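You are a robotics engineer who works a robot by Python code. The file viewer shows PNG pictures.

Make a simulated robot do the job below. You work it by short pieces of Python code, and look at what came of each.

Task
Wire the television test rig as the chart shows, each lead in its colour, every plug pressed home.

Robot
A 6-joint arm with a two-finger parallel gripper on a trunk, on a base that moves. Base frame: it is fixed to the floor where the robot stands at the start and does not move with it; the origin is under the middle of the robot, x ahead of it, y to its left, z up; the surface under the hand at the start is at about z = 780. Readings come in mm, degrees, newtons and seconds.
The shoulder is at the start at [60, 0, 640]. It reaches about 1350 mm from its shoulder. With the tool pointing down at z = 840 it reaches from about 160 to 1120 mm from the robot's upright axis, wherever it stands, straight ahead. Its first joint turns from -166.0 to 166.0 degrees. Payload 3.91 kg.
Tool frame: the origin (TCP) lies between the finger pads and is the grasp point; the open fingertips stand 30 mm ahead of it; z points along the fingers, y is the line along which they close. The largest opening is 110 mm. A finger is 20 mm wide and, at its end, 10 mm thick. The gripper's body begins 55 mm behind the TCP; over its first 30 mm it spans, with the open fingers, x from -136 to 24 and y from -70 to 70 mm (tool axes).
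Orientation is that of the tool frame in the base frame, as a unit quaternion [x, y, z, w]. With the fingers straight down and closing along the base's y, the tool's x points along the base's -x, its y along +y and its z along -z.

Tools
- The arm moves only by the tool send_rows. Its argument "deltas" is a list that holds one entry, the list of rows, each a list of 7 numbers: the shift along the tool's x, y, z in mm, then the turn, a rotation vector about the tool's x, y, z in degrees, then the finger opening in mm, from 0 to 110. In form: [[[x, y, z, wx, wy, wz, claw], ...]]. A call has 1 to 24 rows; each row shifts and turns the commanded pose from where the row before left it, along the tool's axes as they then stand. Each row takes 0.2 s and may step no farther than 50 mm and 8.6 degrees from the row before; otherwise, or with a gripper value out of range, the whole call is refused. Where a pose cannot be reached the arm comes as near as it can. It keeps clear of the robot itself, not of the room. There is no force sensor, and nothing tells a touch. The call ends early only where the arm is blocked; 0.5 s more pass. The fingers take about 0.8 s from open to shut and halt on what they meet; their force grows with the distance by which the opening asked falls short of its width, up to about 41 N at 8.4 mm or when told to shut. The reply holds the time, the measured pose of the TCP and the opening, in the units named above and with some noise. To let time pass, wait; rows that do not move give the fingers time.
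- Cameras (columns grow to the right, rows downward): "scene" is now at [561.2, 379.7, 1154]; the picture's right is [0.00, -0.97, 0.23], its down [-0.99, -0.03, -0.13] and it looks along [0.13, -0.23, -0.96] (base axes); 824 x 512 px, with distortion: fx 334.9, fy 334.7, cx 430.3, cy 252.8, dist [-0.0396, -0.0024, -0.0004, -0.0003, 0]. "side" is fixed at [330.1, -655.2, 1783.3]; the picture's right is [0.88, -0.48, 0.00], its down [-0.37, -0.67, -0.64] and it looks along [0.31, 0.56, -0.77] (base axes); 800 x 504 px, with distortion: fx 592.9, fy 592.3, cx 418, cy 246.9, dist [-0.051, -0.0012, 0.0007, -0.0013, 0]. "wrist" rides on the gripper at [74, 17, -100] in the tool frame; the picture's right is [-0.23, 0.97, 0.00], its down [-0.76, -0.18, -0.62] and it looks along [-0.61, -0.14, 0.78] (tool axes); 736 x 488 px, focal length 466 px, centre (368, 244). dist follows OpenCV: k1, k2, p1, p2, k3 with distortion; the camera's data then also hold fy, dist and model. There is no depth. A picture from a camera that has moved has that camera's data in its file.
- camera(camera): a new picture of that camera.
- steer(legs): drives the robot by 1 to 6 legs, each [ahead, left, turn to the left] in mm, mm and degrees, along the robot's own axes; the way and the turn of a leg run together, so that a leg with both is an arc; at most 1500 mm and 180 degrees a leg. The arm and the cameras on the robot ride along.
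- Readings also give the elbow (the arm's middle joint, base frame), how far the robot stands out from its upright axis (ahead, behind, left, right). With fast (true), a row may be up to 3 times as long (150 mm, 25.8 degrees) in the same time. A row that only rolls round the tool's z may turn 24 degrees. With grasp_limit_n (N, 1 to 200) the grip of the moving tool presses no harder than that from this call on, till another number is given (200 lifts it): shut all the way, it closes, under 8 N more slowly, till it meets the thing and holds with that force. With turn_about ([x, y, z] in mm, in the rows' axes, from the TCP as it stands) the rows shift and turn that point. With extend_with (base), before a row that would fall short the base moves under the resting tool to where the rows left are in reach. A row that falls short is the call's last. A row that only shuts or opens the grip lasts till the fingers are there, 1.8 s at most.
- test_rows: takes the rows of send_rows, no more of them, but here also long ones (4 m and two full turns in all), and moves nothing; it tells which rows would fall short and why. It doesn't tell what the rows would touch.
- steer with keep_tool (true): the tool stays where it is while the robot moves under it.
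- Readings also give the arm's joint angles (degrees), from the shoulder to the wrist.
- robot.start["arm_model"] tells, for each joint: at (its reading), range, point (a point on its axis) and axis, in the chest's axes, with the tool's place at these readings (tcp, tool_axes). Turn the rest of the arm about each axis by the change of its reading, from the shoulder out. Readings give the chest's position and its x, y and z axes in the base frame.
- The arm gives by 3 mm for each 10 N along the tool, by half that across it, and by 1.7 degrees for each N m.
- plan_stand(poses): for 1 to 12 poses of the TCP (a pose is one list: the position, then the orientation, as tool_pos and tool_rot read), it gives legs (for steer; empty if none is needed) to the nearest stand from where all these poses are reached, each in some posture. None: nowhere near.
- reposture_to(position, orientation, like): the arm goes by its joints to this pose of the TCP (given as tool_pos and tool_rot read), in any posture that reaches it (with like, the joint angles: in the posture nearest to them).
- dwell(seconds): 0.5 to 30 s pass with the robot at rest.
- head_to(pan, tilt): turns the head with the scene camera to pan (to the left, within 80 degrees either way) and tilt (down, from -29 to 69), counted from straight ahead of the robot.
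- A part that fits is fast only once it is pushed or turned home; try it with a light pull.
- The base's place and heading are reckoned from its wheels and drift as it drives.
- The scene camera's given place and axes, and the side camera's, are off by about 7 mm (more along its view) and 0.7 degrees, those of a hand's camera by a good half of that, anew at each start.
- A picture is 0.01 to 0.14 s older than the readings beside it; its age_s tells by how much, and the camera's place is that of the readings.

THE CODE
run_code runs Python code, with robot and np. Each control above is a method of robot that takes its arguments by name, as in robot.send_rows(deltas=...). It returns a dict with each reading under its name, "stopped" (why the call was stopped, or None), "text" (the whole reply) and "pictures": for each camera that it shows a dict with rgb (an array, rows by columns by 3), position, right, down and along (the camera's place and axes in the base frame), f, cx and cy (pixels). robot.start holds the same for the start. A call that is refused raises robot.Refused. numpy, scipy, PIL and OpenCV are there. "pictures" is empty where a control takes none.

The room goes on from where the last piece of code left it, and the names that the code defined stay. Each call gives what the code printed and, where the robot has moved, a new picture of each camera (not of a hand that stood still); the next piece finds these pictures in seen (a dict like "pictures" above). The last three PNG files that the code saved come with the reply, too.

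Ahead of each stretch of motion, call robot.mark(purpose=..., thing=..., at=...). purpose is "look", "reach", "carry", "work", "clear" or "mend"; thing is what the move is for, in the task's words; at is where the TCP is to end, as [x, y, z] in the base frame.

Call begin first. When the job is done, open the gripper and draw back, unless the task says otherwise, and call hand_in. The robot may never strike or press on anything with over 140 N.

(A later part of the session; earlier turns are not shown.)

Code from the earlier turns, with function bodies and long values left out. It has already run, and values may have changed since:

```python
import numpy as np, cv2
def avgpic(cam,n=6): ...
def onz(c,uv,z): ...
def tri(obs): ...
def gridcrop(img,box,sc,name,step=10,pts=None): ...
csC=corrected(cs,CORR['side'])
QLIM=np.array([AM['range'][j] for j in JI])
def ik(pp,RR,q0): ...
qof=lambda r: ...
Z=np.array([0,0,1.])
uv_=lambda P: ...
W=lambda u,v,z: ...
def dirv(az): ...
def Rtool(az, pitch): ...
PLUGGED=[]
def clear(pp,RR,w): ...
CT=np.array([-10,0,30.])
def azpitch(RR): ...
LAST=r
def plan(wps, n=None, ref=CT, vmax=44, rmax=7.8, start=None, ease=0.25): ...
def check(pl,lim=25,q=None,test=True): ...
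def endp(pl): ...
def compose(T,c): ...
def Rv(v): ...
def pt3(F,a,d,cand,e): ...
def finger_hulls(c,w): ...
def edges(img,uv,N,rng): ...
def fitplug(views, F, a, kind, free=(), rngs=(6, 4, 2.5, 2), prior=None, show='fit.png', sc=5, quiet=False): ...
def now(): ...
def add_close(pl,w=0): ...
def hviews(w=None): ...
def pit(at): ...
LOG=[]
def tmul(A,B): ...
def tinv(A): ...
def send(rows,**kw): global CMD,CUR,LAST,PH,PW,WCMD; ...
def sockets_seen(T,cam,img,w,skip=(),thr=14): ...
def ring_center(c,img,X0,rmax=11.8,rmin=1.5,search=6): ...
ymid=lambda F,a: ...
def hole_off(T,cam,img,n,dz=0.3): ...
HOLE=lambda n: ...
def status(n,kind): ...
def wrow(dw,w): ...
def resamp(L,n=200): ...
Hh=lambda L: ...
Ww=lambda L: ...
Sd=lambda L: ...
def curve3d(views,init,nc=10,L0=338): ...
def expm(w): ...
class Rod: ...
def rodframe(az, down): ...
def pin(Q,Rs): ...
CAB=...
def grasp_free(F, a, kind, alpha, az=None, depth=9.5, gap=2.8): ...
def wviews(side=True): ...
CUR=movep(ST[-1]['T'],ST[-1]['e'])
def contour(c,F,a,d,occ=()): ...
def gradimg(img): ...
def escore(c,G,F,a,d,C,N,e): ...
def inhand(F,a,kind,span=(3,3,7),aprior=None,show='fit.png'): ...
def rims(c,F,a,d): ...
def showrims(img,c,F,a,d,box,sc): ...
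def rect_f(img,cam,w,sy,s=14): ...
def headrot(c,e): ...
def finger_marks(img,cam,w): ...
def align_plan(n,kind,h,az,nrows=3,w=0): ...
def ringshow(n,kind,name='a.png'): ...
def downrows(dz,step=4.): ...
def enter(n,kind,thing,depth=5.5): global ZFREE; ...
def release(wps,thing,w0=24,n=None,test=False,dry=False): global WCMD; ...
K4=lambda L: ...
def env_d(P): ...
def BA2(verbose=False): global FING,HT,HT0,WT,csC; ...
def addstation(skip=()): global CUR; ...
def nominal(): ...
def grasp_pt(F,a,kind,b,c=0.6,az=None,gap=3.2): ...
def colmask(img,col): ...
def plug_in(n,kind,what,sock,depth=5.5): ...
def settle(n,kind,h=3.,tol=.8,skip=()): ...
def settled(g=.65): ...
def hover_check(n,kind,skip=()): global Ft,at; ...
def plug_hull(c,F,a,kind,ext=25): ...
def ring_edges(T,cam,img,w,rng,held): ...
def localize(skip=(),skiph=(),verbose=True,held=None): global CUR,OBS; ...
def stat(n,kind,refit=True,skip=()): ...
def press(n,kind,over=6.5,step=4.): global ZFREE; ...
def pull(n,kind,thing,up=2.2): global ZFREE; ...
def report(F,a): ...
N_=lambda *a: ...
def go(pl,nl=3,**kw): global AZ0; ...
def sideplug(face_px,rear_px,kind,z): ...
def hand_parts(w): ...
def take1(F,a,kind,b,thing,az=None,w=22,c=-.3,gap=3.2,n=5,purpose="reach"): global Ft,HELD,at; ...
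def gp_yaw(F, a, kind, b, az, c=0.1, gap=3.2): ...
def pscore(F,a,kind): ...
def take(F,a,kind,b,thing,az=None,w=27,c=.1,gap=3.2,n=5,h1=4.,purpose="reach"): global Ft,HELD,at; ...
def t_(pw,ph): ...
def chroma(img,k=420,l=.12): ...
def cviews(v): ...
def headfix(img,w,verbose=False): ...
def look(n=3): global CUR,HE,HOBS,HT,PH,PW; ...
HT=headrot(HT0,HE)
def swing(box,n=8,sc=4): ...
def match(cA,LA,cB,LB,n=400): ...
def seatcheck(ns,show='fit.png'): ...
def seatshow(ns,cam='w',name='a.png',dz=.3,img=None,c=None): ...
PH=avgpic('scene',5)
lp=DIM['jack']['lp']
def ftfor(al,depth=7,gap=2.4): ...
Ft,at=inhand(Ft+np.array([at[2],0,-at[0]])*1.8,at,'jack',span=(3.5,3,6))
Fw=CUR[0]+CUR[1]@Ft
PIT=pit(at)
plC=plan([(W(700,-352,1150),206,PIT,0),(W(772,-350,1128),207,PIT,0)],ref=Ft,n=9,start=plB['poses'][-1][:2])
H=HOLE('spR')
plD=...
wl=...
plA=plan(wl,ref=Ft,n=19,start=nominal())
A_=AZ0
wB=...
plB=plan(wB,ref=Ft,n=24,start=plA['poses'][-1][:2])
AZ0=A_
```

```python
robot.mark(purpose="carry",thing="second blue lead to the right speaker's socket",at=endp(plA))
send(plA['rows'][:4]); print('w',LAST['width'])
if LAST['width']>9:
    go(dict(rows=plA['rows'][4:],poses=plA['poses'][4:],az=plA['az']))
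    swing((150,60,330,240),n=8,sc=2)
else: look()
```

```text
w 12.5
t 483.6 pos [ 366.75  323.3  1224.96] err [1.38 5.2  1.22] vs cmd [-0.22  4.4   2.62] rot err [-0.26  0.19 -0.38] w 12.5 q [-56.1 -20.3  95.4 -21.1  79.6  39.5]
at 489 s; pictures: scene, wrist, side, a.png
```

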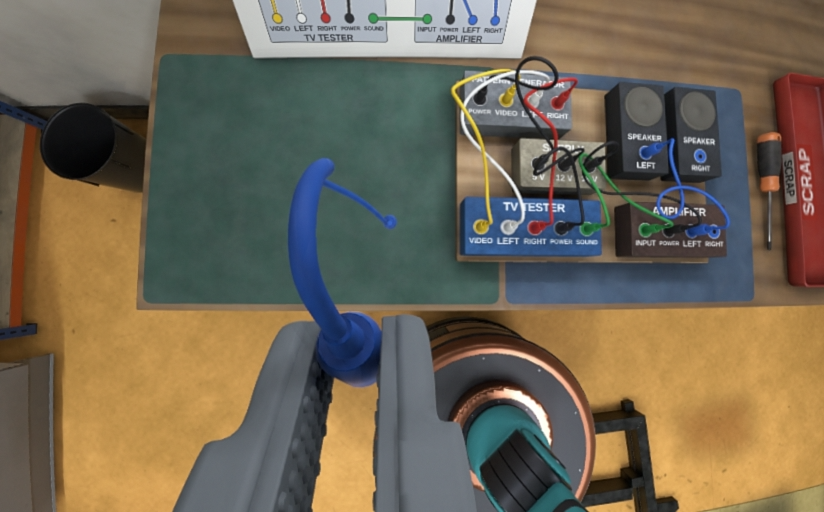

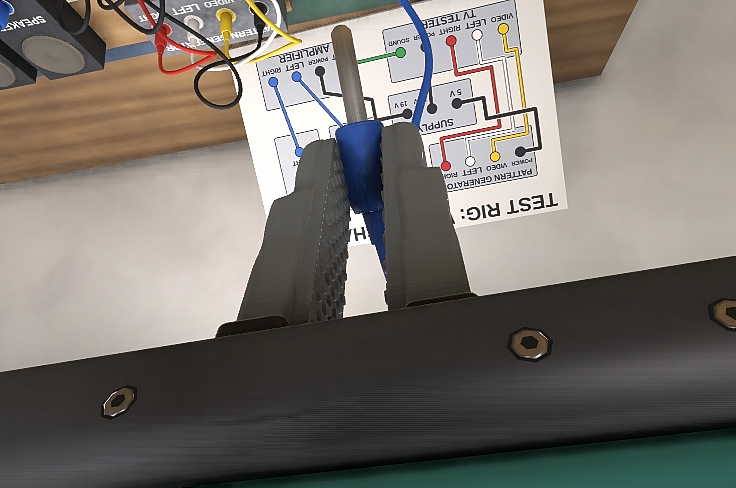

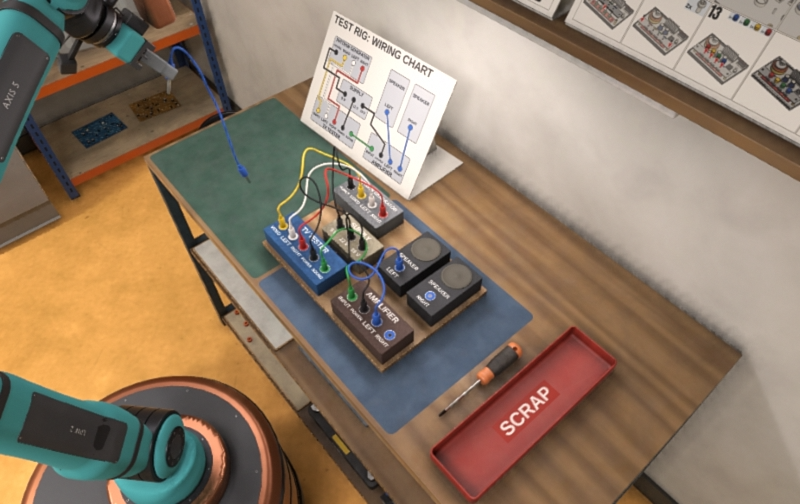

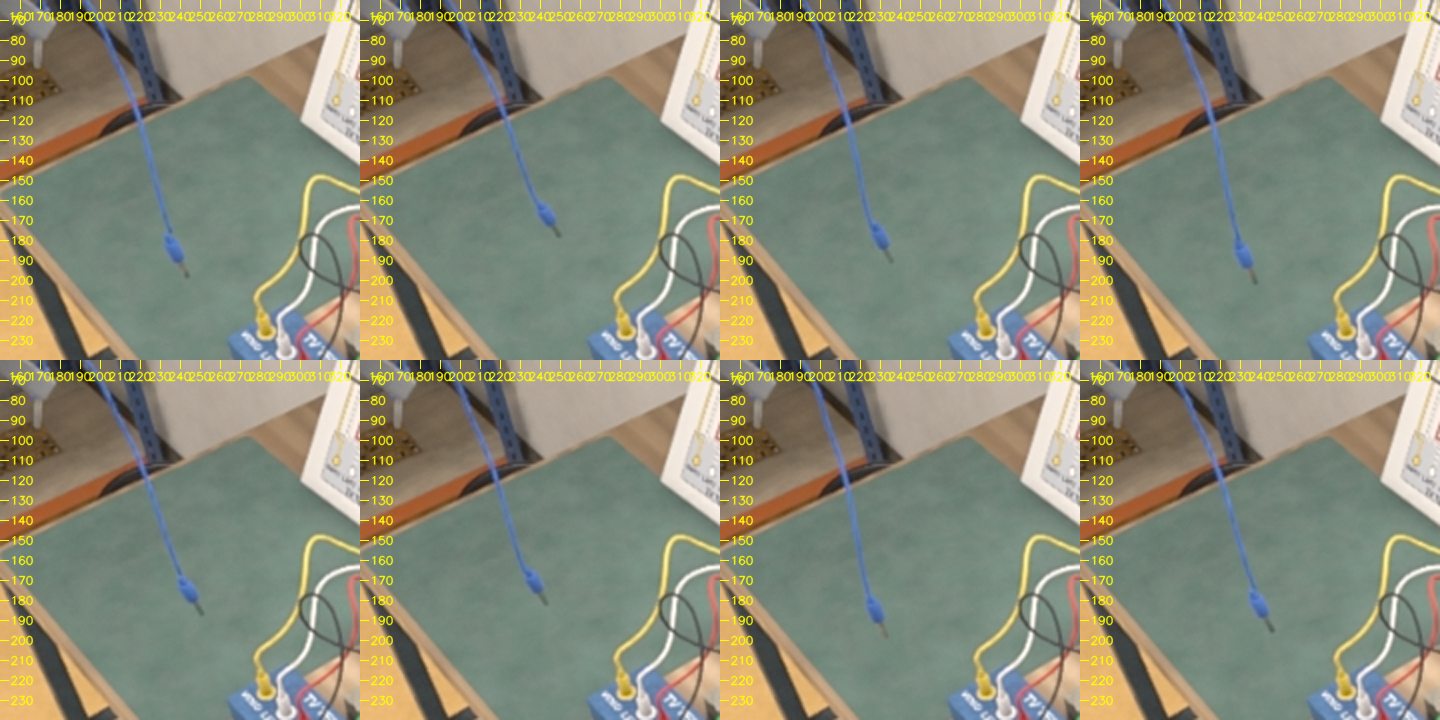

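```python
def hang(n=6,sbox=None):
    # mean place of the hanging blue plug from head + side pictures
    out=[]
    for i in range(n):
        a_=robot.camera(camera='scene')['pictures']['scene']['rgb'].astype(int); b_=robot.camera(camera='side')['pictures']['side']['rgb'].astype(int); out.append((a_,b_))
    return out
ims=hang(5)
def blob(im,box):
    x0,y0,x1,y1=box; s=im[y0:y1,x0:x1]; m=cv2.GaussianBlur(np.clip(s[...,2]-np.maximum(s[...,0],s[...,1]),0,None).astype(np.float32),(0,0),2.5); j,i=np.unravel_index(m.argmax(),m.shape); return i+x0,j+y0
hp=np.array([blob(a_,(340,185,440,300)) for a_,b_ in ims]); sp=np.array([blob(b_,(205,150,270,210)) for a_,b_ in ims]); print(hp,sp)
```

```text
[[399 237]
 [396 245]
 [397 243]
 [397 243]
 [397 243]] [[234 177]
 [235 178]
 [235 178]
 [235 178]
 [235 178]]
at 494 s; pictures: none, as the robot has not moved
```

```python
X,er=tri([(compose(CUR,HT),(397,243)),(csC,(235,178))]); Fw=CUR[0]+CUR[1]@Ft; print(uv_(X),er,uv_(Fw),uv_(X-Fw))
wB=[(W(385,110,1200),193,-32,0),(W(378,-30,1200),192,-31,0),(W(385,-160,1200),194,-35,0),(W(440,-295,1195),199,-44,0),(W(590,-348,1178),205,-52,0)]
plB=plan(wB,ref=Ft,n=24,start=nominal()); check(plB,test=True,lim=40)
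```

```text
[493.75 235.2  915.73] [[0.1, -0.3], [-0.1, 0.1]] [ 437.31  239.59 1191.17] [  56.45   -4.4  -275.44]
rows 24 max step 39.1 3.3 qmin [-55. -33.  91. -21.  70. -66.] qmax [ 41.  -7. 101.  46.  82.  39.] dq [11.  3.  1.  6.  2. 11.] OK
  near: {}
  test: every row is in reach
at 494 s; pictures: scene, wrist, side
```

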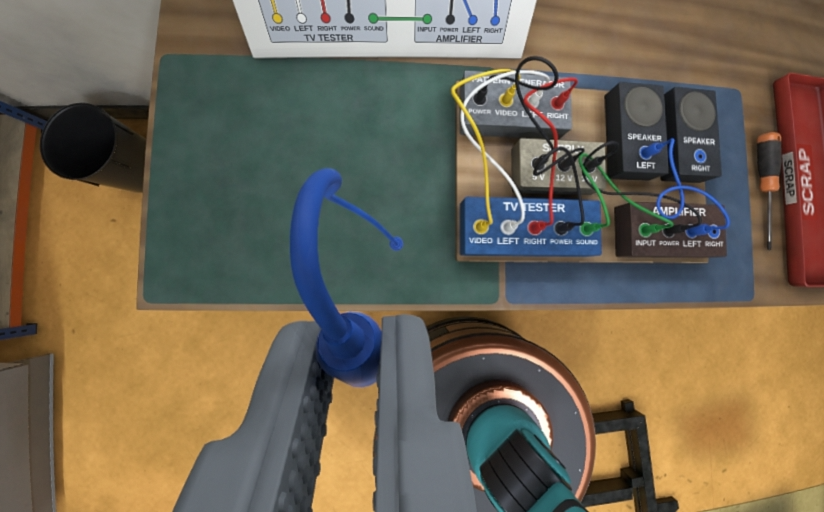

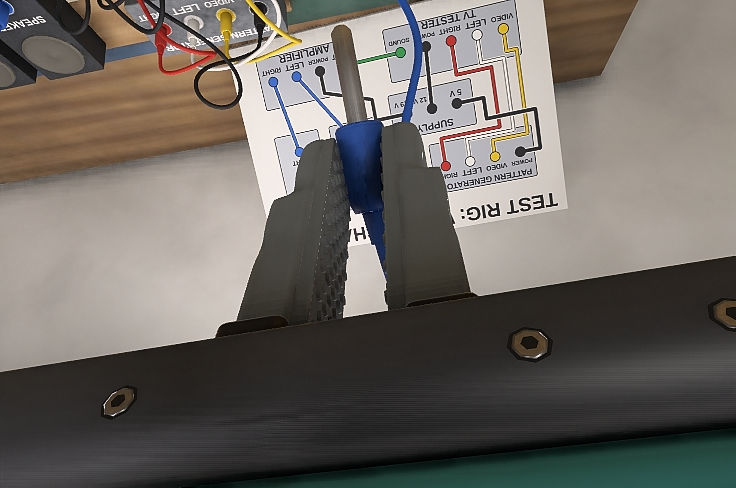

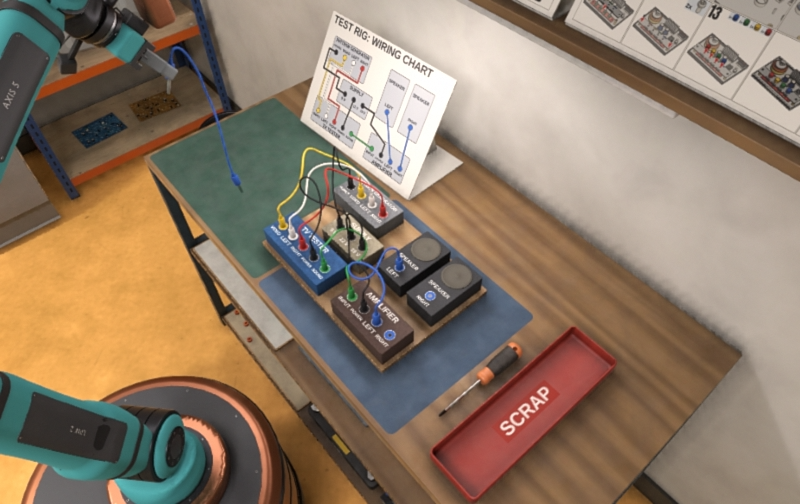

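```python
robot.mark(purpose="carry",thing="second blue lead to the right speaker's socket",at=endp(plB)); go(plB)
print(LAST.get('out of reach, approached as far as the arm can'))
```

```text
t 500.4 pos [ 630.57 -220.52 1208.78] err [0.12 4.87 2.47] vs cmd [-1.48  4.07  3.87] rot err [-0.37  0.08 -0.48] w 12.5 q [ 34.2  -7.5  91.5  45.6  69.8 -65.1]
None
at 502 s; pictures: scene, wrist, side
```

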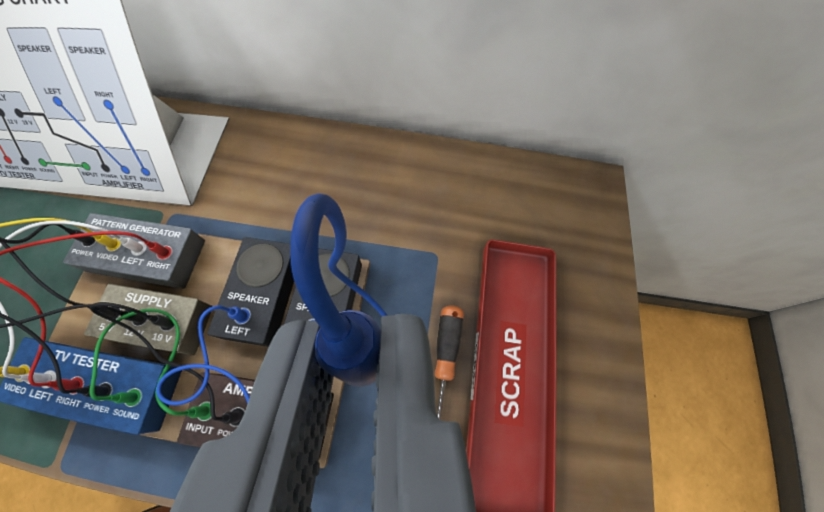

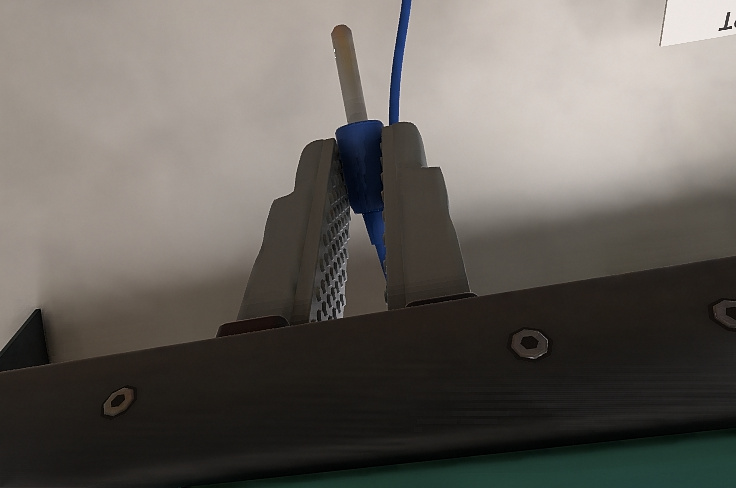

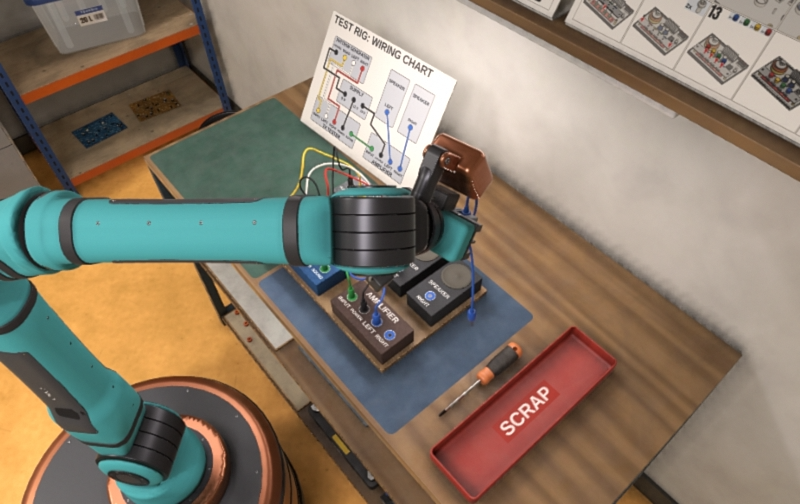

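```python
Fw=CUR[0]+CUR[1]@Ft
for z in (900,915,930): print(z,uv_(onz(csC,[(472,313)],z)[0]-Fw))
plC=plan([(W(700,-354,1152),206,PIT,0),(W(772,-352,1128),207,PIT,0)],ref=Ft,n=10,start=nominal(),ease=.45); check(plC,test=False,lim=40)
robot.mark(purpose="carry",thing="second blue lead to the right speaker's socket",at=endp(plC)); go(plC)
swing((470,200,600,330),n=8,sc=2)
```

```text
900 [  49.54    8.57 -280.39]
915 [  41.8     2.18 -265.39]
930 [  34.06   -4.2  -250.39]
rows 10 max step 32.6 0.9 qmin [ 24.  -7.  84.  46.  59. -66.] qmax [ 34.   6.  91.  48.  70. -65.] dq [2. 2. 2. 1. 2. 0.] OK
  near: {}
t 504.2 pos [ 806.62 -190.02 1158.37] err [-1.63  2.43  3.24] vs cmd [-3.23  1.63  4.64] rot err [-0.27  0.33 -0.23] w 12.5 q [ 24.    5.5  83.8  47.2  59.3 -64.3]
at 505 s; pictures: scene, wrist, side, a.png
```

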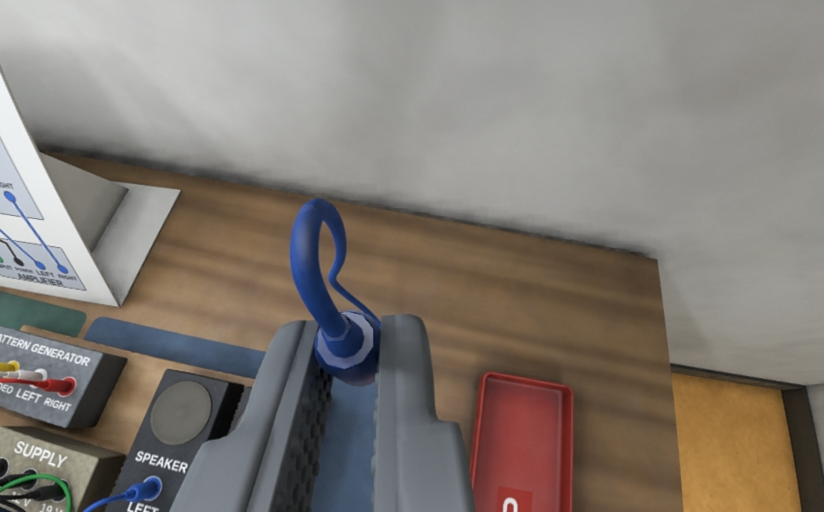

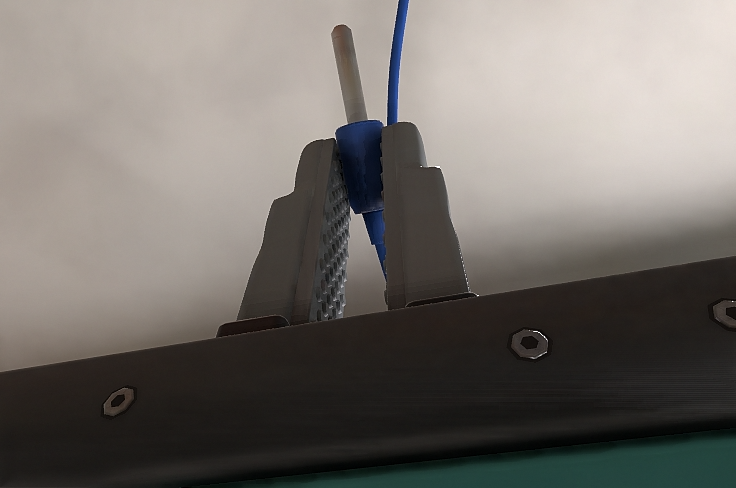

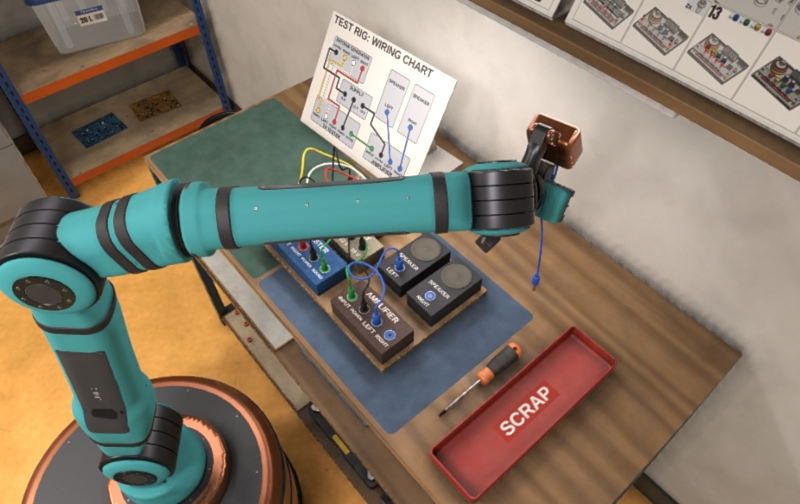

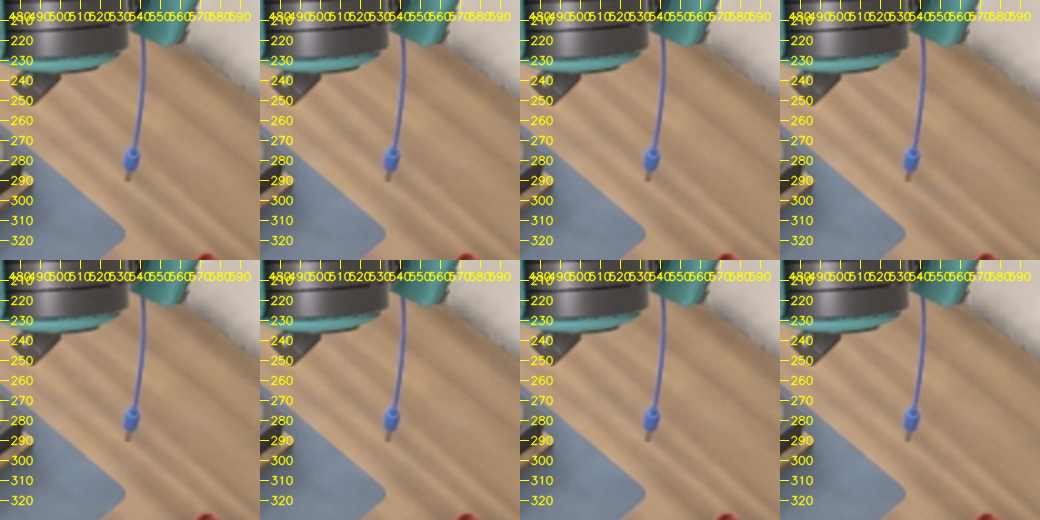

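```python
Fw=CUR[0]+CUR[1]@Ft; print(uv_(Fw),uv_(onz(csC,[(535.7,279.5)],Fw[2]-258)[0]))
H=HOLE('spR')
plD=plan([(W(775,-343,1080),207,PIT,0),(W(789,-292,1030),208,PIT,0),(W(792,-238,984),212,PIT,0),(W(764,-200,950),222,PIT,0),(W(700,-205,922),238,PIT,0),(H+Z*(lp+26),249,PIT,0),(H+Z*(lp+8),250,PIT,0)],ref=Ft,n=22,start=nominal()); check(plD,test=False,lim=40)
robot.mark(purpose="carry",thing="second blue lead to the right speaker's socket",at=endp(plD)); go(plD)
hover_check('spR','jack')
```

```text
[ 770.76 -349.46 1131.07] [ 800.52 -349.82  873.07]
rows 22 max step 25.9 4.6 qmin [  15.    3.   84.   48.   47. -116.] qmax [ 26.   6. 112.  61.  79. -65.] dq [2. 1. 2. 2. 5. 5.] OK
  near: {('finger', 'sr'): (np.float64(38.8), 21)}
t 509.8 pos [ 664.57 -103.9   903.55] err [-0.39  1.47  3.39] vs cmd [-1.99  0.67  4.79] rot err [-0.43  0.02 -0.36] w 12.5 q [  25.5    4.4  112.2   56.    78.7 -115.1]
grid [ 9.08 -0.09 34.35] 56.0 1.56 refined [ 9.22 -0.04 34.5 ] 56.2 yaw 0.3
loc [-0.47  0.36 -0.53  0.22  0.01  0.13] pts [46, 135] med px 0.21 inl 0.88 bias [-0.29 -0.03] ['amI', 'amL', 'amP', 'pgR', 's12', 's19', 's5', 'spL', 'spR']
tip-hole uvz [-0.9   1.42 10.59] face [-0.4   1.94 40.18] lean deg [-0.96 -1.02]
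at 510 s; pictures: scene, wrist, side, fit.png, a.png
```

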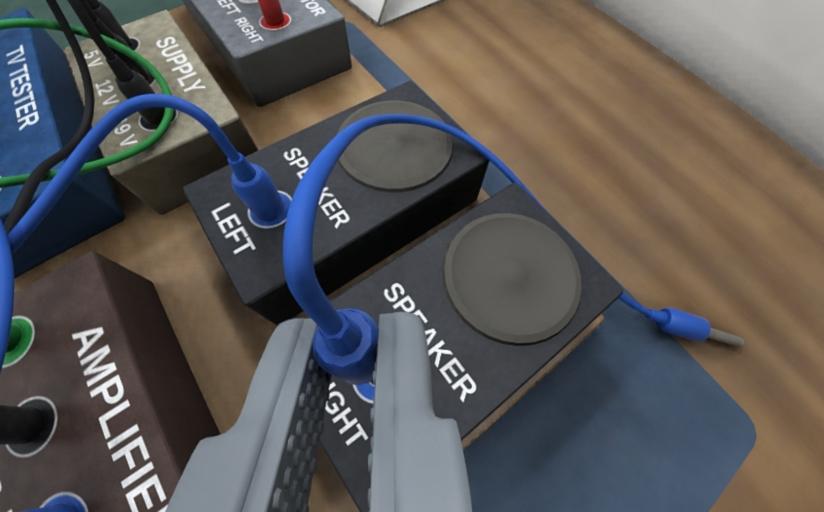

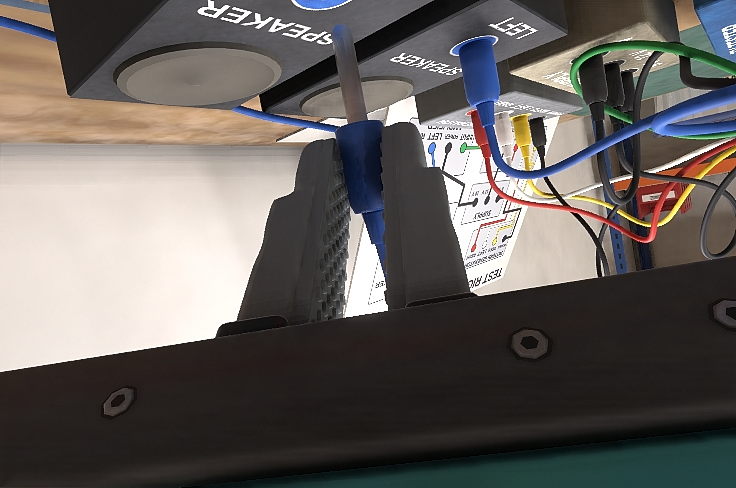

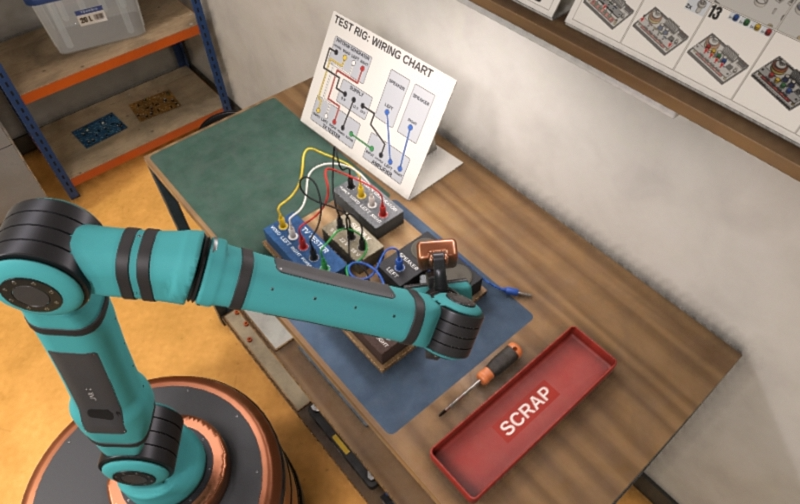

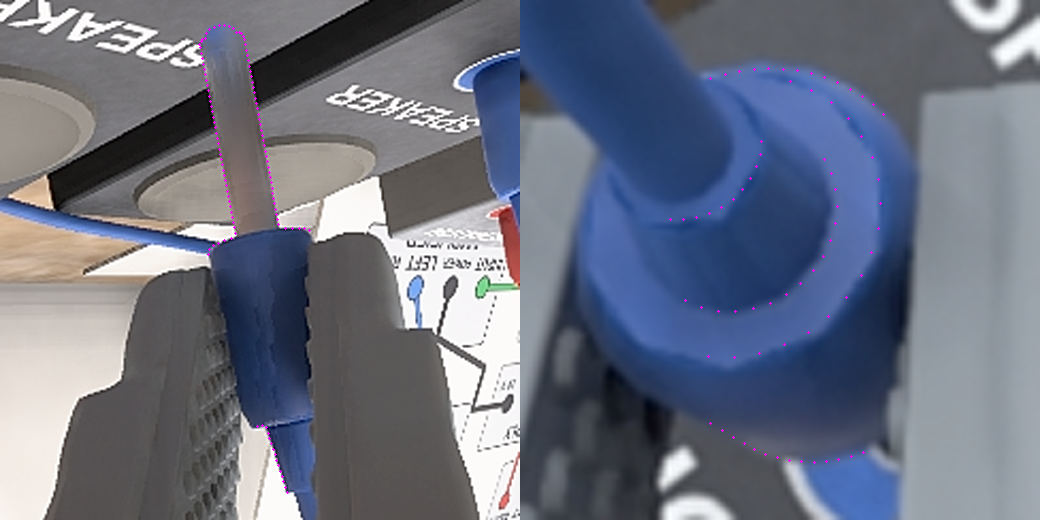

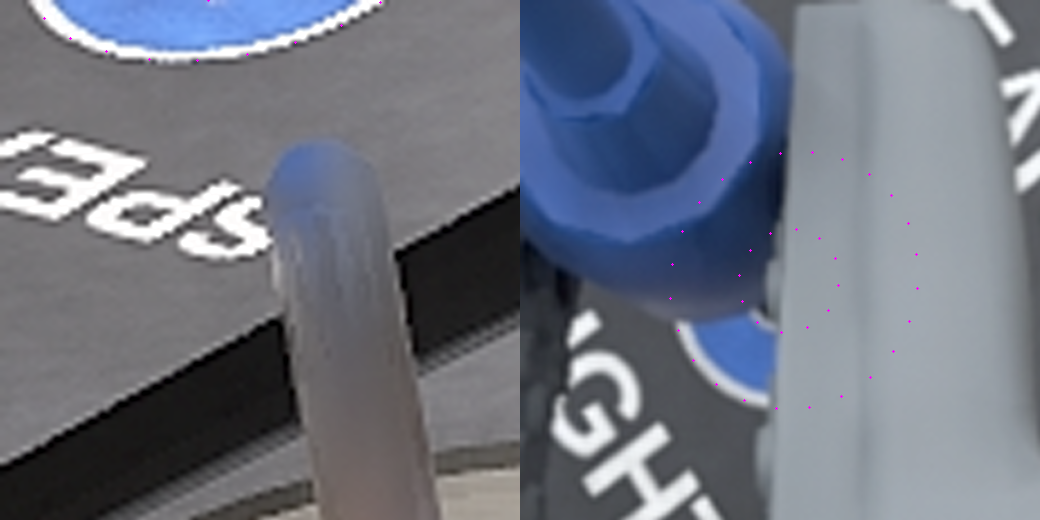

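```python
er=status('spR','jack'); tipt=Ft+at*lp
pl=plan([(CUR[0]+CUR[1]@tipt-np.array([er[0]*.5,er[1]*.5,er[2]-3.2]),250,pit(at),0)],ref=tipt,n=2,start=now()); print(np.round(pl['rows'],2))
go(pl); localize(skip=['spR'],verbose=False)
ok=plug_in('spR','jack','blue',"the right speaker's socket",depth=8)
```

```text
tip-hole uvz [-0.9   1.42 10.59] face [-0.4   1.94 40.18] lean deg [-0.96 -1.02]
[[ 3.75 -0.44  1.59 -0.11 -0.69 -0.05  0.  ]
 [ 3.75 -0.44  1.54 -0.11 -0.68 -0.05  0.  ]]
t 510.8 pos [ 664.78 -104.83  895.22] err [0.43 0.63 0.14] vs cmd [-2.04  1.63  4.41] rot err [-0.14 -0.06 -0.04] w 12.5 q [  25.9    5.   112.9   57.2   79.1 -116.8]
tip-hole uvz [-0.57  1.73  2.27] face [-0.51  1.66 31.87] lean deg [-0.11  0.13]
tip-hole uvz [-0.6   1.54  4.01] face [-0.53  1.45 33.61] lean deg [-0.13  0.18]
tip-hole uvz [ 0.58 -0.32  1.51] face [ 0.63 -0.47 31.11] lean deg [-0.09  0.28]
tip-hole uvz [ 0.58 -0.32  1.51] face [ 0.63 -0.47 31.11] lean deg [-0.09  0.28]
  grip shift [-0.1  0.  -0.3] turn 0.0
tip-hole uvz [-0.2   0.08 -8.53] face [-0.29 -0.07 21.07] lean deg [0.18 0.3 ]
  give -0.5
  grip shift [-0.4  0.1 -0.1] turn 0.1
tip-hole uvz [ -0.2   -0.14 -29.4 ] face [-0.46 -0.41  0.19] lean deg [0.52 0.52]
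  give 6.7
  grip shift [-0.5  0.1 -0.2] turn 0.1
tip-hole uvz [ -0.33  -0.35 -29.37] face [-0.28 -0.31  0.23] lean deg [-0.09 -0.07]
  give -2.0
HOME
at 516 s; pictures: scene, wrist, side, a.png
```

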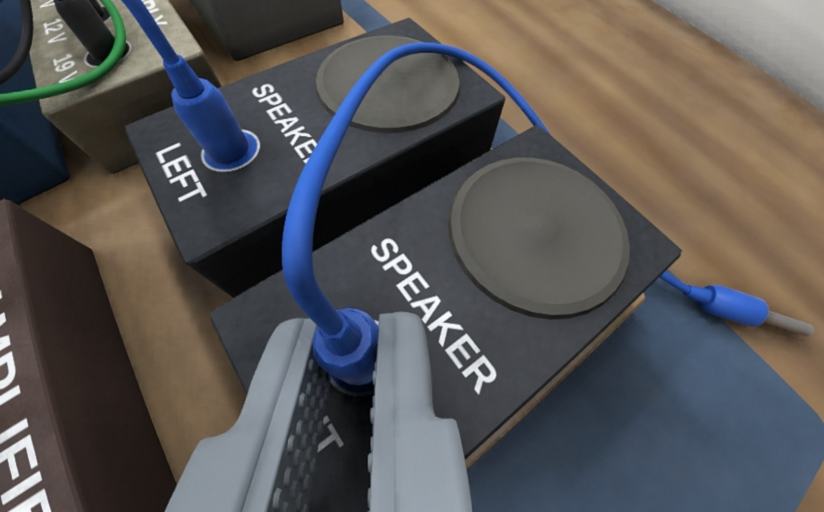

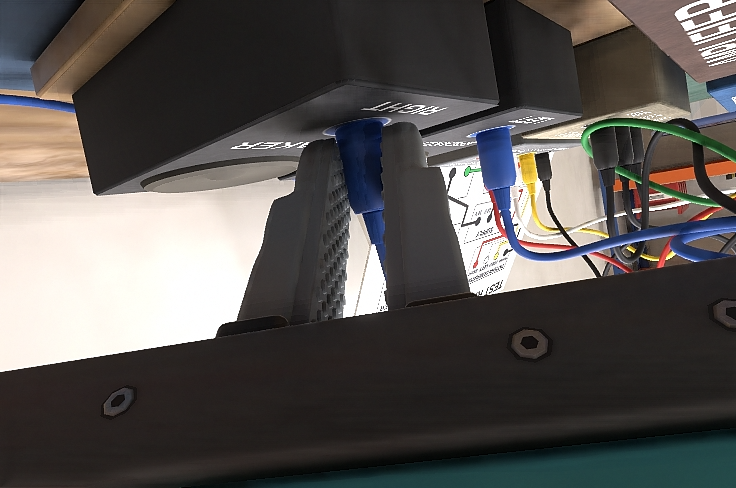

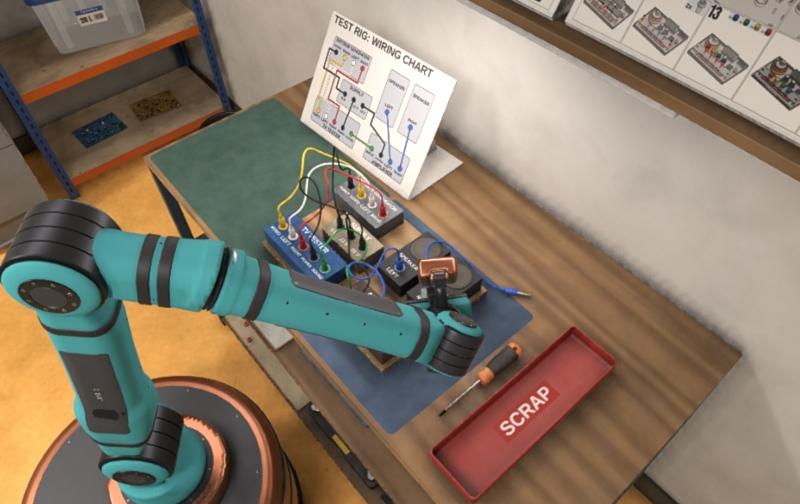

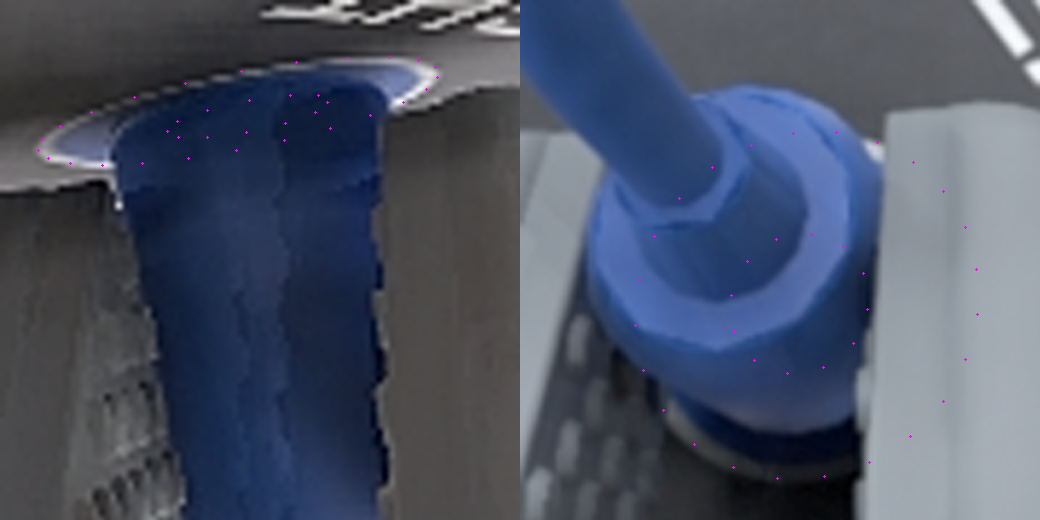

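```python
PLUGGED.append('spR')
PS=avgpic('side',5); cH=compose(CUR,HT)
q=onz(cH,[(766,313),(706,297)],787.4); a0=(q[0]-q[1])/np.linalg.norm(q[0]-q[1]); print(uv_(q[0]),np.degrees(np.arctan2(a0[1],a0[0]))%360)
Fq,aq,_=fitplug(cviews([(cH,PH['rgb'],[]),(csC,PS['rgb'],[])]),q[0],a0,'jack',rngs=(5,3,2),prior=lambda F,a:[(F[2]-787.4)/.5,a[2]/.02]); report(Fq,aq)
gridcrop((255*(PS['rgb']/255.)**.75).astype(np.uint8),(400,215,550,325),7,'a.png')
```

```text
[ 808.85 -315.94  787.4 ] 319.97194947925516
fit F [ 850.74 -136.    788.21] axis [ 0.72 -0.69  0.  ] n [134, 29] med res px 0.22 {}
plug uvz [ 803.25 -311.51  788.21] heading 316.4 up 0.1
at 516 s; pictures: fit.png, a.png
```

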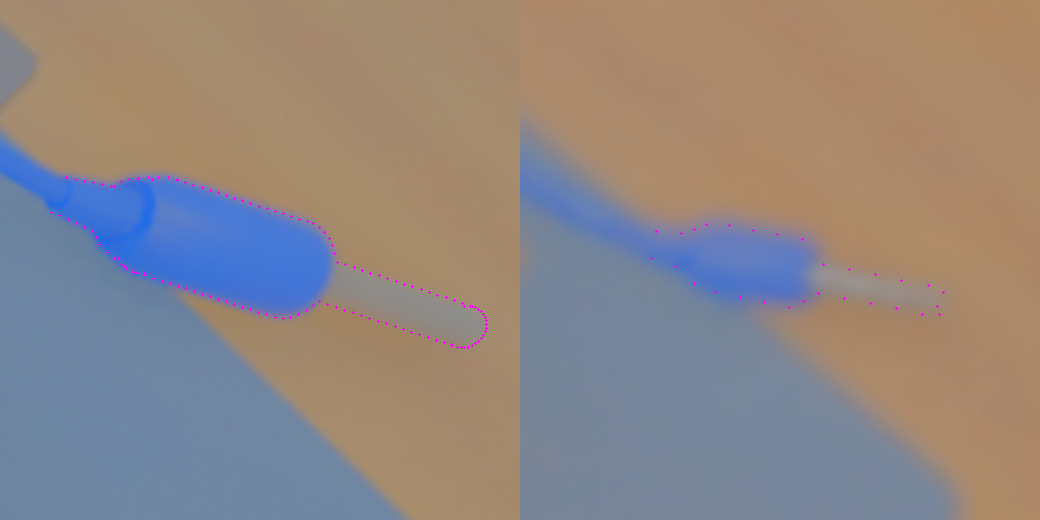

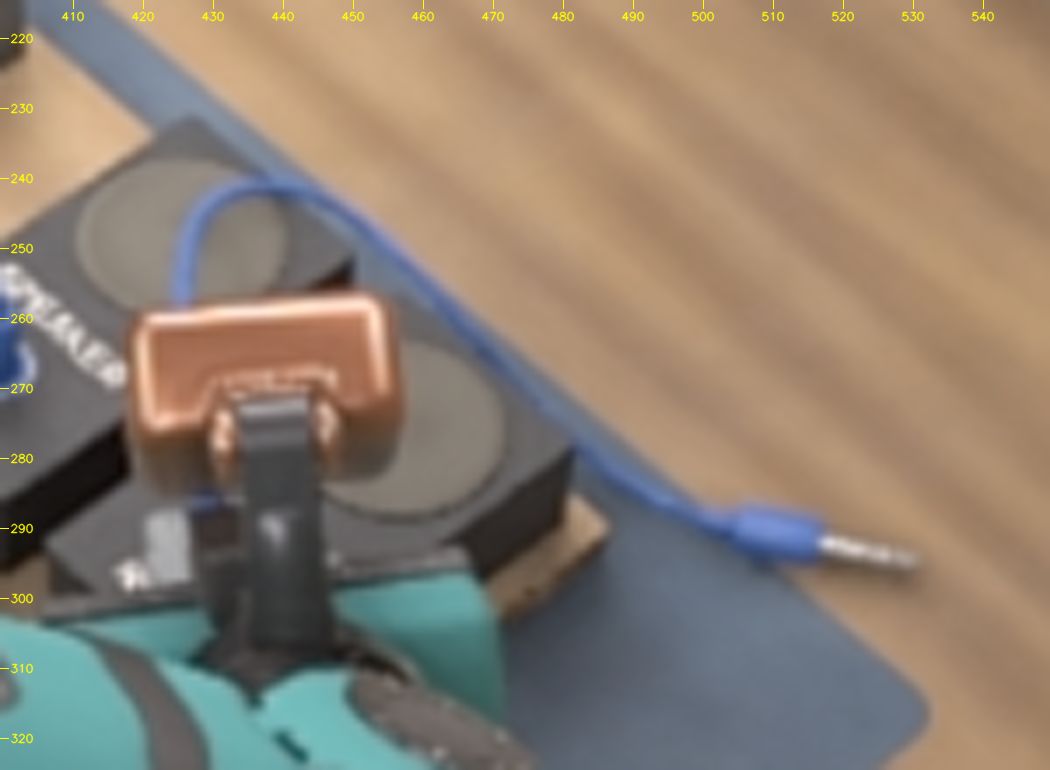

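```python
from scipy.interpolate import splprep,splev
def dense(p,n=400):
    p=np.array(p,float); t,_=splprep(p.T,s=0,k=2); return np.array(splev(np.linspace(0,1,n),t)).T
hp=dense([(335,320),(305,288),(297,245),(310,180),(335,125),(370,75),(400,52),(425,47),(460,54),(500,80),(530,112),(547,130),(600,200),(665,275),(690,290)])
pts=[]
for s in [(425.5,257),(426.5,248),(431,243),(438,241),(446,243),(455,251),(465,261),(475,271),(485,280),(495,287),(502,289.5)]:
    c=[]
    for j,h in enumerate(hp):
        X,er=tri([(cH,h),(csC,s)]); c.append((np.abs(er).sum(),j,X))
    loc=[c[i] for i in range(1,len(c)-1) if c[i][0]<=c[i-1][0] and c[i][0]<=c[i+1][0] and c[i][0]<4]
    print(s,[(round(e,1),j,uv_(X).round().tolist()) for e,j,X in loc])
```

```text
(425.5, 257) [(np.float64(0.6), 147, [682.0, -165.0, 867.0]), (np.float64(0.6), 148, [682.0, -165.0, 867.0])]
(426.5, 248) [(np.float64(0.7), 168, [707.0, -140.0, 852.0]), (np.float64(0.7), 169, [707.0, -140.0, 853.0])]
(431, 243) [(np.float64(0.2), 186, [726.0, -132.0, 847.0])]
(438, 241) [(np.float64(0.2), 206, [745.0, -134.0, 840.0])]
(446, 243) [(np.float64(0.4), 227, [757.0, -145.0, 834.0])]
(455, 251) [(np.float64(0.6), 8, [645.0, -278.0, 1019.0]), (np.float64(0.8), 257, [758.0, -171.0, 830.0]), (np.float64(0.8), 258, [759.0, -172.0, 830.0])]
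(465, 261) [(np.float64(0.3), 57, [639.0, -308.0, 1025.0]), (np.float64(0.1), 295, [759.0, -202.0, 824.0])]
(475, 271) [(np.float64(0.1), 88, [621.0, -346.0, 1051.0]), (np.float64(0.3), 330, [764.0, -227.0, 812.0])]
(485, 280) [(np.float64(0.3), 102, [605.0, -382.0, 1078.0]), (np.float64(0.3), 361, [770.0, -252.0, 799.0])]
(495, 287) [(np.float64(0.5), 108, [592.0, -411.0, 1103.0]), (np.float64(0.0), 396, [773.0, -278.0, 799.0])]
(502, 289.5) [(np.float64(0.1), 109, [586.0, -428.0, 1119.0]), (np.float64(1.4), 398, [790.0, -284.0, 782.0])]
at 516 s; pictures: none, as the robot has not moved
```

```python
def dens3(p,n=120):
    p=np.array([W(*x) for x in p]); t,_=splprep(p.T,s=0,k=2); return np.array(splev(np.linspace(0,1,n),t)).T
CAB['blue2']=dens3([(641,-221,872),(645,-215,893),(660,-195,890),(682,-165,867),(707,-140,852),(726,-132,847),(745,-134,840),(757,-145,834),(758,-171,830),(759,-202,824),(764,-227,812),(770,-252,799),(777,-273,790)])
def gpo(F,a,b,az,c=-.2,gap=2.3):
    a2=dirv(az)*np.sqrt(1-a[2]**2)+Z*a[2]; return grasp_pt(F-a*15+a2*15,a2,'jack',b,az=az,c=c,gap=gap)
for b in (8,12,16,20,25,30):
    for az in (275,282,290,298,306,316):
        C,az_,_,_=gpo(Fq,aq,b,az); RR=Rtool(az,b); pp=C-RR@CT; o=clear(pp,RR,34); q,e=ik(pp,RR,np.array([20,10,100,10,70,-130.]))
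        print(b,az,q.round(),[(k,round(float(v),1)) for k,v in sorted(o.items(),key=lambda kv:kv[1]) if v<25 and k not in(('finger','table'),('finger','cab_blue2'))][:4])
for al in (65,70,74,78,82):
    F_,a_=ftfor(al)
    for az in (192,205,220,240,262,282):
        RR=Rtool(az,-al); pp=HOLE('amR')-RR@F_; q,e=ik(pp,RR,qof(LAST)); o=clear(pp,RR,24)
        print('amR',al,az,q.round(),[(k,round(float(v),1)) for k,v in sorted(o.items(),key=lambda kv:kv[1]) if v<22 and k!=('finger','am')][:4])
print(QLIM)
```

```text
.   61. -141.] [(('head', 'sr'), -2.7), (('head', 'cab_blue2'), 15.6)]
12 275 [  6.  21.  91. -13.  66. -96.] [(('head', 'cab_blue2'), 20.9), (('finger', 'sr'), 22.8), (('finger', 'board'), 23.1), (('body', 'sr'), 24.9)]
12 282 [   6.   20.   92.  -13.   64. -103.] [(('head', 'cab_blue2'), 10.7), (('head', 'sr'), 21.1), (('finger', 'sr'), 24.3), (('body', 'sr'), 24.9)]
12 290 [   6.   20.   93.  -12.   63. -111.] [(('head', 'cab_blue2'), 5.4), (('head', 'sr'), 8.2)]
12 298 [   6.   19.   94.  -11.   61. -119.] [(('head', 'sr'), -1.9), (('head', 'cab_blue2'), 8.2)]
12 306 [   7.   19.   94.  -10.   59. -128.] [(('head', 'sr'), -8.4), (('head', 'cab_blue2'), 8.4)]
12 316 [   7.   18.   95.   -9.   57. -139.] [(('head', 'sr'), -8.4), (('head', 'cab_blue2'), 9.0)]
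16 275 [  5.  21.  92. -17.  66. -93.] [(('head', 'cab_blue2'), 20.3), (('finger', 'sr'), 20.4), (('finger', 'board'), 21.8), (('body', 'sr'), 22.5)]
16 282 [  5.  20.  93. -17.  63. -99.] [(('head', 'cab_blue2'), 9.1), (('head', 'sr'), 20.3), (('finger', 'sr'), 21.0), (('body', 'sr'), 22.5)]
16 290 [   5.   19.   94.  -17.   61. -108.] [(('head', 'cab_blue2'), -0.5), (('head', 'sr'), 6.2), (('head', 'sl'), 21.4), (('body', 'sr'), 22.7)]
16 298 [   5.   19.   95.  -16.   58. -116.] [(('head', 'sr'), -4.8), (('head', 'cab_blue2'), 3.0), (('head', 'sl'), 23.9), (('body', 'sr'), 24.1)]
16 306 [   6.   18.   96.  -14.   56. -125.] [(('head', 'sr'), -13.4), (('head', 'cab_blue2'), 1.9), (('head', 'sl'), 24.7)]
16 316 [   6.   17.   97.  -12.   54. -136.] [(('head', 'sr'), -14.2), (('head', 'cab_blue2'), 2.5), (('head', 'sl'), 23.1)]
20 275 [  3.  21.  92. -22.  65. -90.] [(('finger', 'sr'), 18.5), (('head', 'cab_blue2'), 19.3), (('body', 'sr'), 19.7), (('finger', 'board'), 20.6)]
20 282 [  4.  20.  94. -22.  63. -96.] [(('head', 'cab_blue2'), 8.5), (('finger', 'sr'), 18.1), (('body', 'sr'), 19.7), (('head', 'sr'), 19.7)]
20 290 [   4.   19.   95.  -21.   59. -104.] [(('head', 'cab_blue2'), 0.6), (('head', 'sr'), 3.5), (('head', 'sl'), 12.5), (('finger', 'sr'), 19.6)]
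20 298 [   4.   18.   96.  -20.   56. -112.] [(('head', 'sr'), -8.0), (('head', 'cab_blue2'), 0.3), (('head', 'sl'), 15.0), (('body', 'sr'), 20.1)]
20 306 [   5.   17.   97.  -19.   53. -121.] [(('head', 'sr'), -14.7), (('head', 'cab_blue2'), -0.1), (('head', 'sl'), 15.5), (('body', 'sr'), 21.0)]
20 316 [   6.   16.   99.  -16.   50. -133.] [(('head', 'sr'), -20.3), (('head', 'cab_blue2'), 0.0), (('head', 'sl'), 14.9), (('bracket', 'cab_blue2'), 21.1)]
25 275 [  2.  21.  93. -27.  65. -86.] [(('body', 'sr'), 15.8), (('finger', 'sr'), 17.2), (('head', 'cab_blue2'), 18.3), (('finger', 'board'), 19.1)]
25 282 [  2.  20.  95. -28.  62. -92.] [(('head', 'cab_blue2'), 7.8), (('finger', 'sr'), 14.9), (('body', 'sr'), 15.8), (('head', 'sl'), 18.0)]
25 290 [  3.  19.  96. -27.  58. -99.] [(('head', 'cab_blue2'), 0.7), (('head', 'sl'), 2.0), (('head', 'sr'), 2.5), (('finger', 'sr'), 14.8)]
25 298 [   3.   17.   98.  -27.   54. -107.] [(('head', 'sr'), -11.1), (('head', 'cab_blue2'), 1.2), (('head', 'sl'), 3.6), (('head', 'board'), 15.1)]
25 306 [   4.   16.   99.  -25.   50. -116.] [(('head', 'sr'), -18.6), (('head', 'cab_blue2'), -0.9), (('head', 'sl'), 5.2), (('head', 'board'), 15.1)]
25 316 [   5.   15.  101.  -22.   46. -128.] [(('head', 'sr'), -26.7), (('head', 'cab_blue2'), -0.0), (('head', 'sl'), 3.7), (('bracket', 'cab_blue2'), 9.5)]
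30 275 [  1.  21.  94. -33.  66. -82.] [(('body', 'sr'), 11.3), (('finger', 'sr'), 16.9), (('head', 'cab_blue2'), 17.7), (('finger', 'board'), 17.7)]
30 282 [  1.  20.  96. -34.  62. -87.] [(('head', 'cab_blue2'), 5.8), (('body', 'sr'), 11.3), (('finger', 'sr'), 12.8), (('head', 'board'), 14.4)]
30 290 [  1.  18.  98. -34.  57. -94.] [(('head', 'sl'), -3.4), (('head', 'cab_blue2'), 0.7), (('head', 'sr'), 2.1), (('head', 'board'), 7.1)]
30 298 [   2.   17.  100.  -33.   52. -102.] [(('head', 'sr'), -11.2), (('head', 'sl'), -4.7), (('head', 'cab_blue2'), 0.9), (('head', 'board'), 7.1)]
30 306 [   3.   16.  101.  -32.   48. -110.] [(('head', 'sr'), -23.0), (('head', 'sl'), -3.7), (('head', 'cab_blue2'), -1.4), (('head', 'board'), 7.1)]
30 316 [   4.   15.  103.  -29.   42. -122.] [(('head', 'sr'), -31.7), (('head', 'sl'), -4.3), (('head', 'cab_blue2'), -1.0), (('bracket', 'cab_blue2'), -0.3)]
amR 65 192 [  29.  -18.  142.   94.   37. -115.] [(('finger', 'plug_amL'), 8.2), (('finger', 'cab_blue1'), 18.7)]
amR 65 205 [  34.  -14.  139.   85.   51. -117.] [(('finger', 'plug_amL'), 7.3), (('finger', 'cab_blue1'), 20.4)]
amR 65 220 [  37.   -8.  135.   76.   66. -120.] [(('finger', 'plug_amL'), 7.6), (('finger', 'cab_blue1'), 21.6)]
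amR 65 240 [  38.   -1.  128.   65.   81. -126.] [(('finger', 'plug_amL'), 11.5)]
amR 65 262 [  35.    6.  120.   54.   95. -133.] [(('finger', 'plug_amL'), 19.6)]
amR 65 282 [  31.   11.  113.   44.  106. -141.] [(('wcam', 'screw'), 2.0)]
amR 70 192 [  30.  -17.  144.  103.   40. -124.] [(('finger', 'plug_amL'), 8.2), (('finger', 'cab_blue1'), 19.1)]
amR 70 205 [  35.  -13.  141.   91.   55. -123.] [(('finger', 'plug_amL'), 7.3), (('finger', 'cab_blue1'), 20.2)]
amR 70 220 [  38.   -7.  136.   81.   69. -125.] [(('finger', 'plug_amL'), 7.6), (('finger', 'cab_blue1'), 21.1)]
amR 70 240 [  38.   -0.  129.   69.   84. -129.] [(('finger', 'plug_amL'), 11.5), (('wcam', 'table'), 20.0)]
amR 70 262 [  36.    7.  120.   57.   98. -135.] [(('finger', 'plug_amL'), 19.6), (('wcam', 'table'), 20.0)]
amR 70 282 [  32.   12.  113.   46.  109. -141.] [(('wcam', 'screw'), -12.3), (('wcam', 'table'), 20.0)]
amR 74 192 [  31.  -16.  145.  110.   44. -131.] [(('finger', 'plug_amL'), 8.2), (('finger', 'cab_blue1'), 19.3)]
amR 74 205 [  36.  -12.  142.   96.   58. -128.] [(('finger', 'plug_amL'), 7.3), (('finger', 'cab_blue1'), 20.0)]
amR 74 220 [  39.   -6.  137.   85.   71. -128.] [(('finger', 'plug_amL'), 7.6), (('wcam', 'table'), 17.2), (('finger', 'cab_blue1'), 20.8)]
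amR 74 240 [  39.    1.  129.   72.   86. -131.] [(('wcam', 'table'), 8.7), (('finger', 'plug_amL'), 11.5)]
amR 74 262 [  36.    8.  121.   60.  100. -136.] [(('wcam', 'table'), 8.7), (('finger', 'plug_amL'), 19.6)]
amR 74 282 [  32.   13.  114.   48.  111. -142.] [(('wcam', 'screw'), -16.7), (('wcam', 'table'), 8.7)]
amR 78 192 [  31.  -15.  147.  115.   48. -136.] [(('finger', 'plug_amL'), 8.2), (('wcam', 'table'), 13.7), (('finger', 'cab_blue1'), 19.5)]
amR 78 205 [  36.  -11.  143.  101.   61. -132.] [(('finger', 'plug_amL'), 7.3), (('wcam', 'table'), 12.3), (('finger', 'cab_blue1'), 19.8)]
amR 78 220 [  39.   -5.  138.   88.   74. -131.] [(('wcam', 'table'), 6.6), (('finger', 'plug_amL'), 7.6), (('finger', 'cab_blue1'), 20.6)]
amR 78 240 [  39.    2.  130.   75.   89. -133.] [(('wcam', 'table'), -2.3), (('finger', 'plug_amL'), 11.5)]
amR 78 262 [  36.    9.  121.   62.  103. -137.] [(('wcam', 'table'), -2.3), (('flange', 'tray'), 16.7), (('finger', 'plug_amL'), 19.6)]
amR 78 282 [  32.   14.  114.   50.  114. -142.] [(('wcam', 'screw'), -16.4), (('wcam', 'table'), -2.3), (('flange', 'tray'), 16.7)]
amR 82 192 [  31.  -14.  148.  120.   52. -141.] [(('wcam', 'table'), 5.9), (('finger', 'plug_amL'), 8.2), (('finger', 'cab_blue1'), 19.8)]
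amR 82 205 [  36.  -10.  144.  105.   64. -136.] [(('wcam', 'table'), 4.5), (('finger', 'plug_amL'), 7.3), (('finger', 'cab_blue1'), 19.7)]
amR 82 220 [  39.   -4.  139.   92.   77. -134.] [(('wcam', 'table'), -1.7), (('finger', 'plug_amL'), 7.6), (('finger', 'cab_blue1'), 20.5)]
amR 82 240 [  39.    3.  131.   78.   91. -135.] [(('wcam', 'table'), -13.0), (('finger', 'plug_amL'), 11.5)]
amR 82 262 [  36.   10.  122.   64.  105. -138.] [(('wcam', 'table'), -13.0), (('flange', 'tray'), -0.2), (('flange', 'screw'), 19.3), (('finger', 'plug_amL'), 19.6)]
amR 82 282 [  32.   15.  115.   52.  116. -143.] [(('wcam', 'screw'), -17.1), (('wcam', 'table'), -13.0), (('flange', 'tray'), -0.2), (('flange', 'screw'), 14.0)]
[[-164.  164.]
 [ -84.  118.]
 [   2.  147.]
 [-164.  164.]
 [-115.  115.]
 [-172.  172.]]
at 516 s; pictures: none, as the robot has not moved
```

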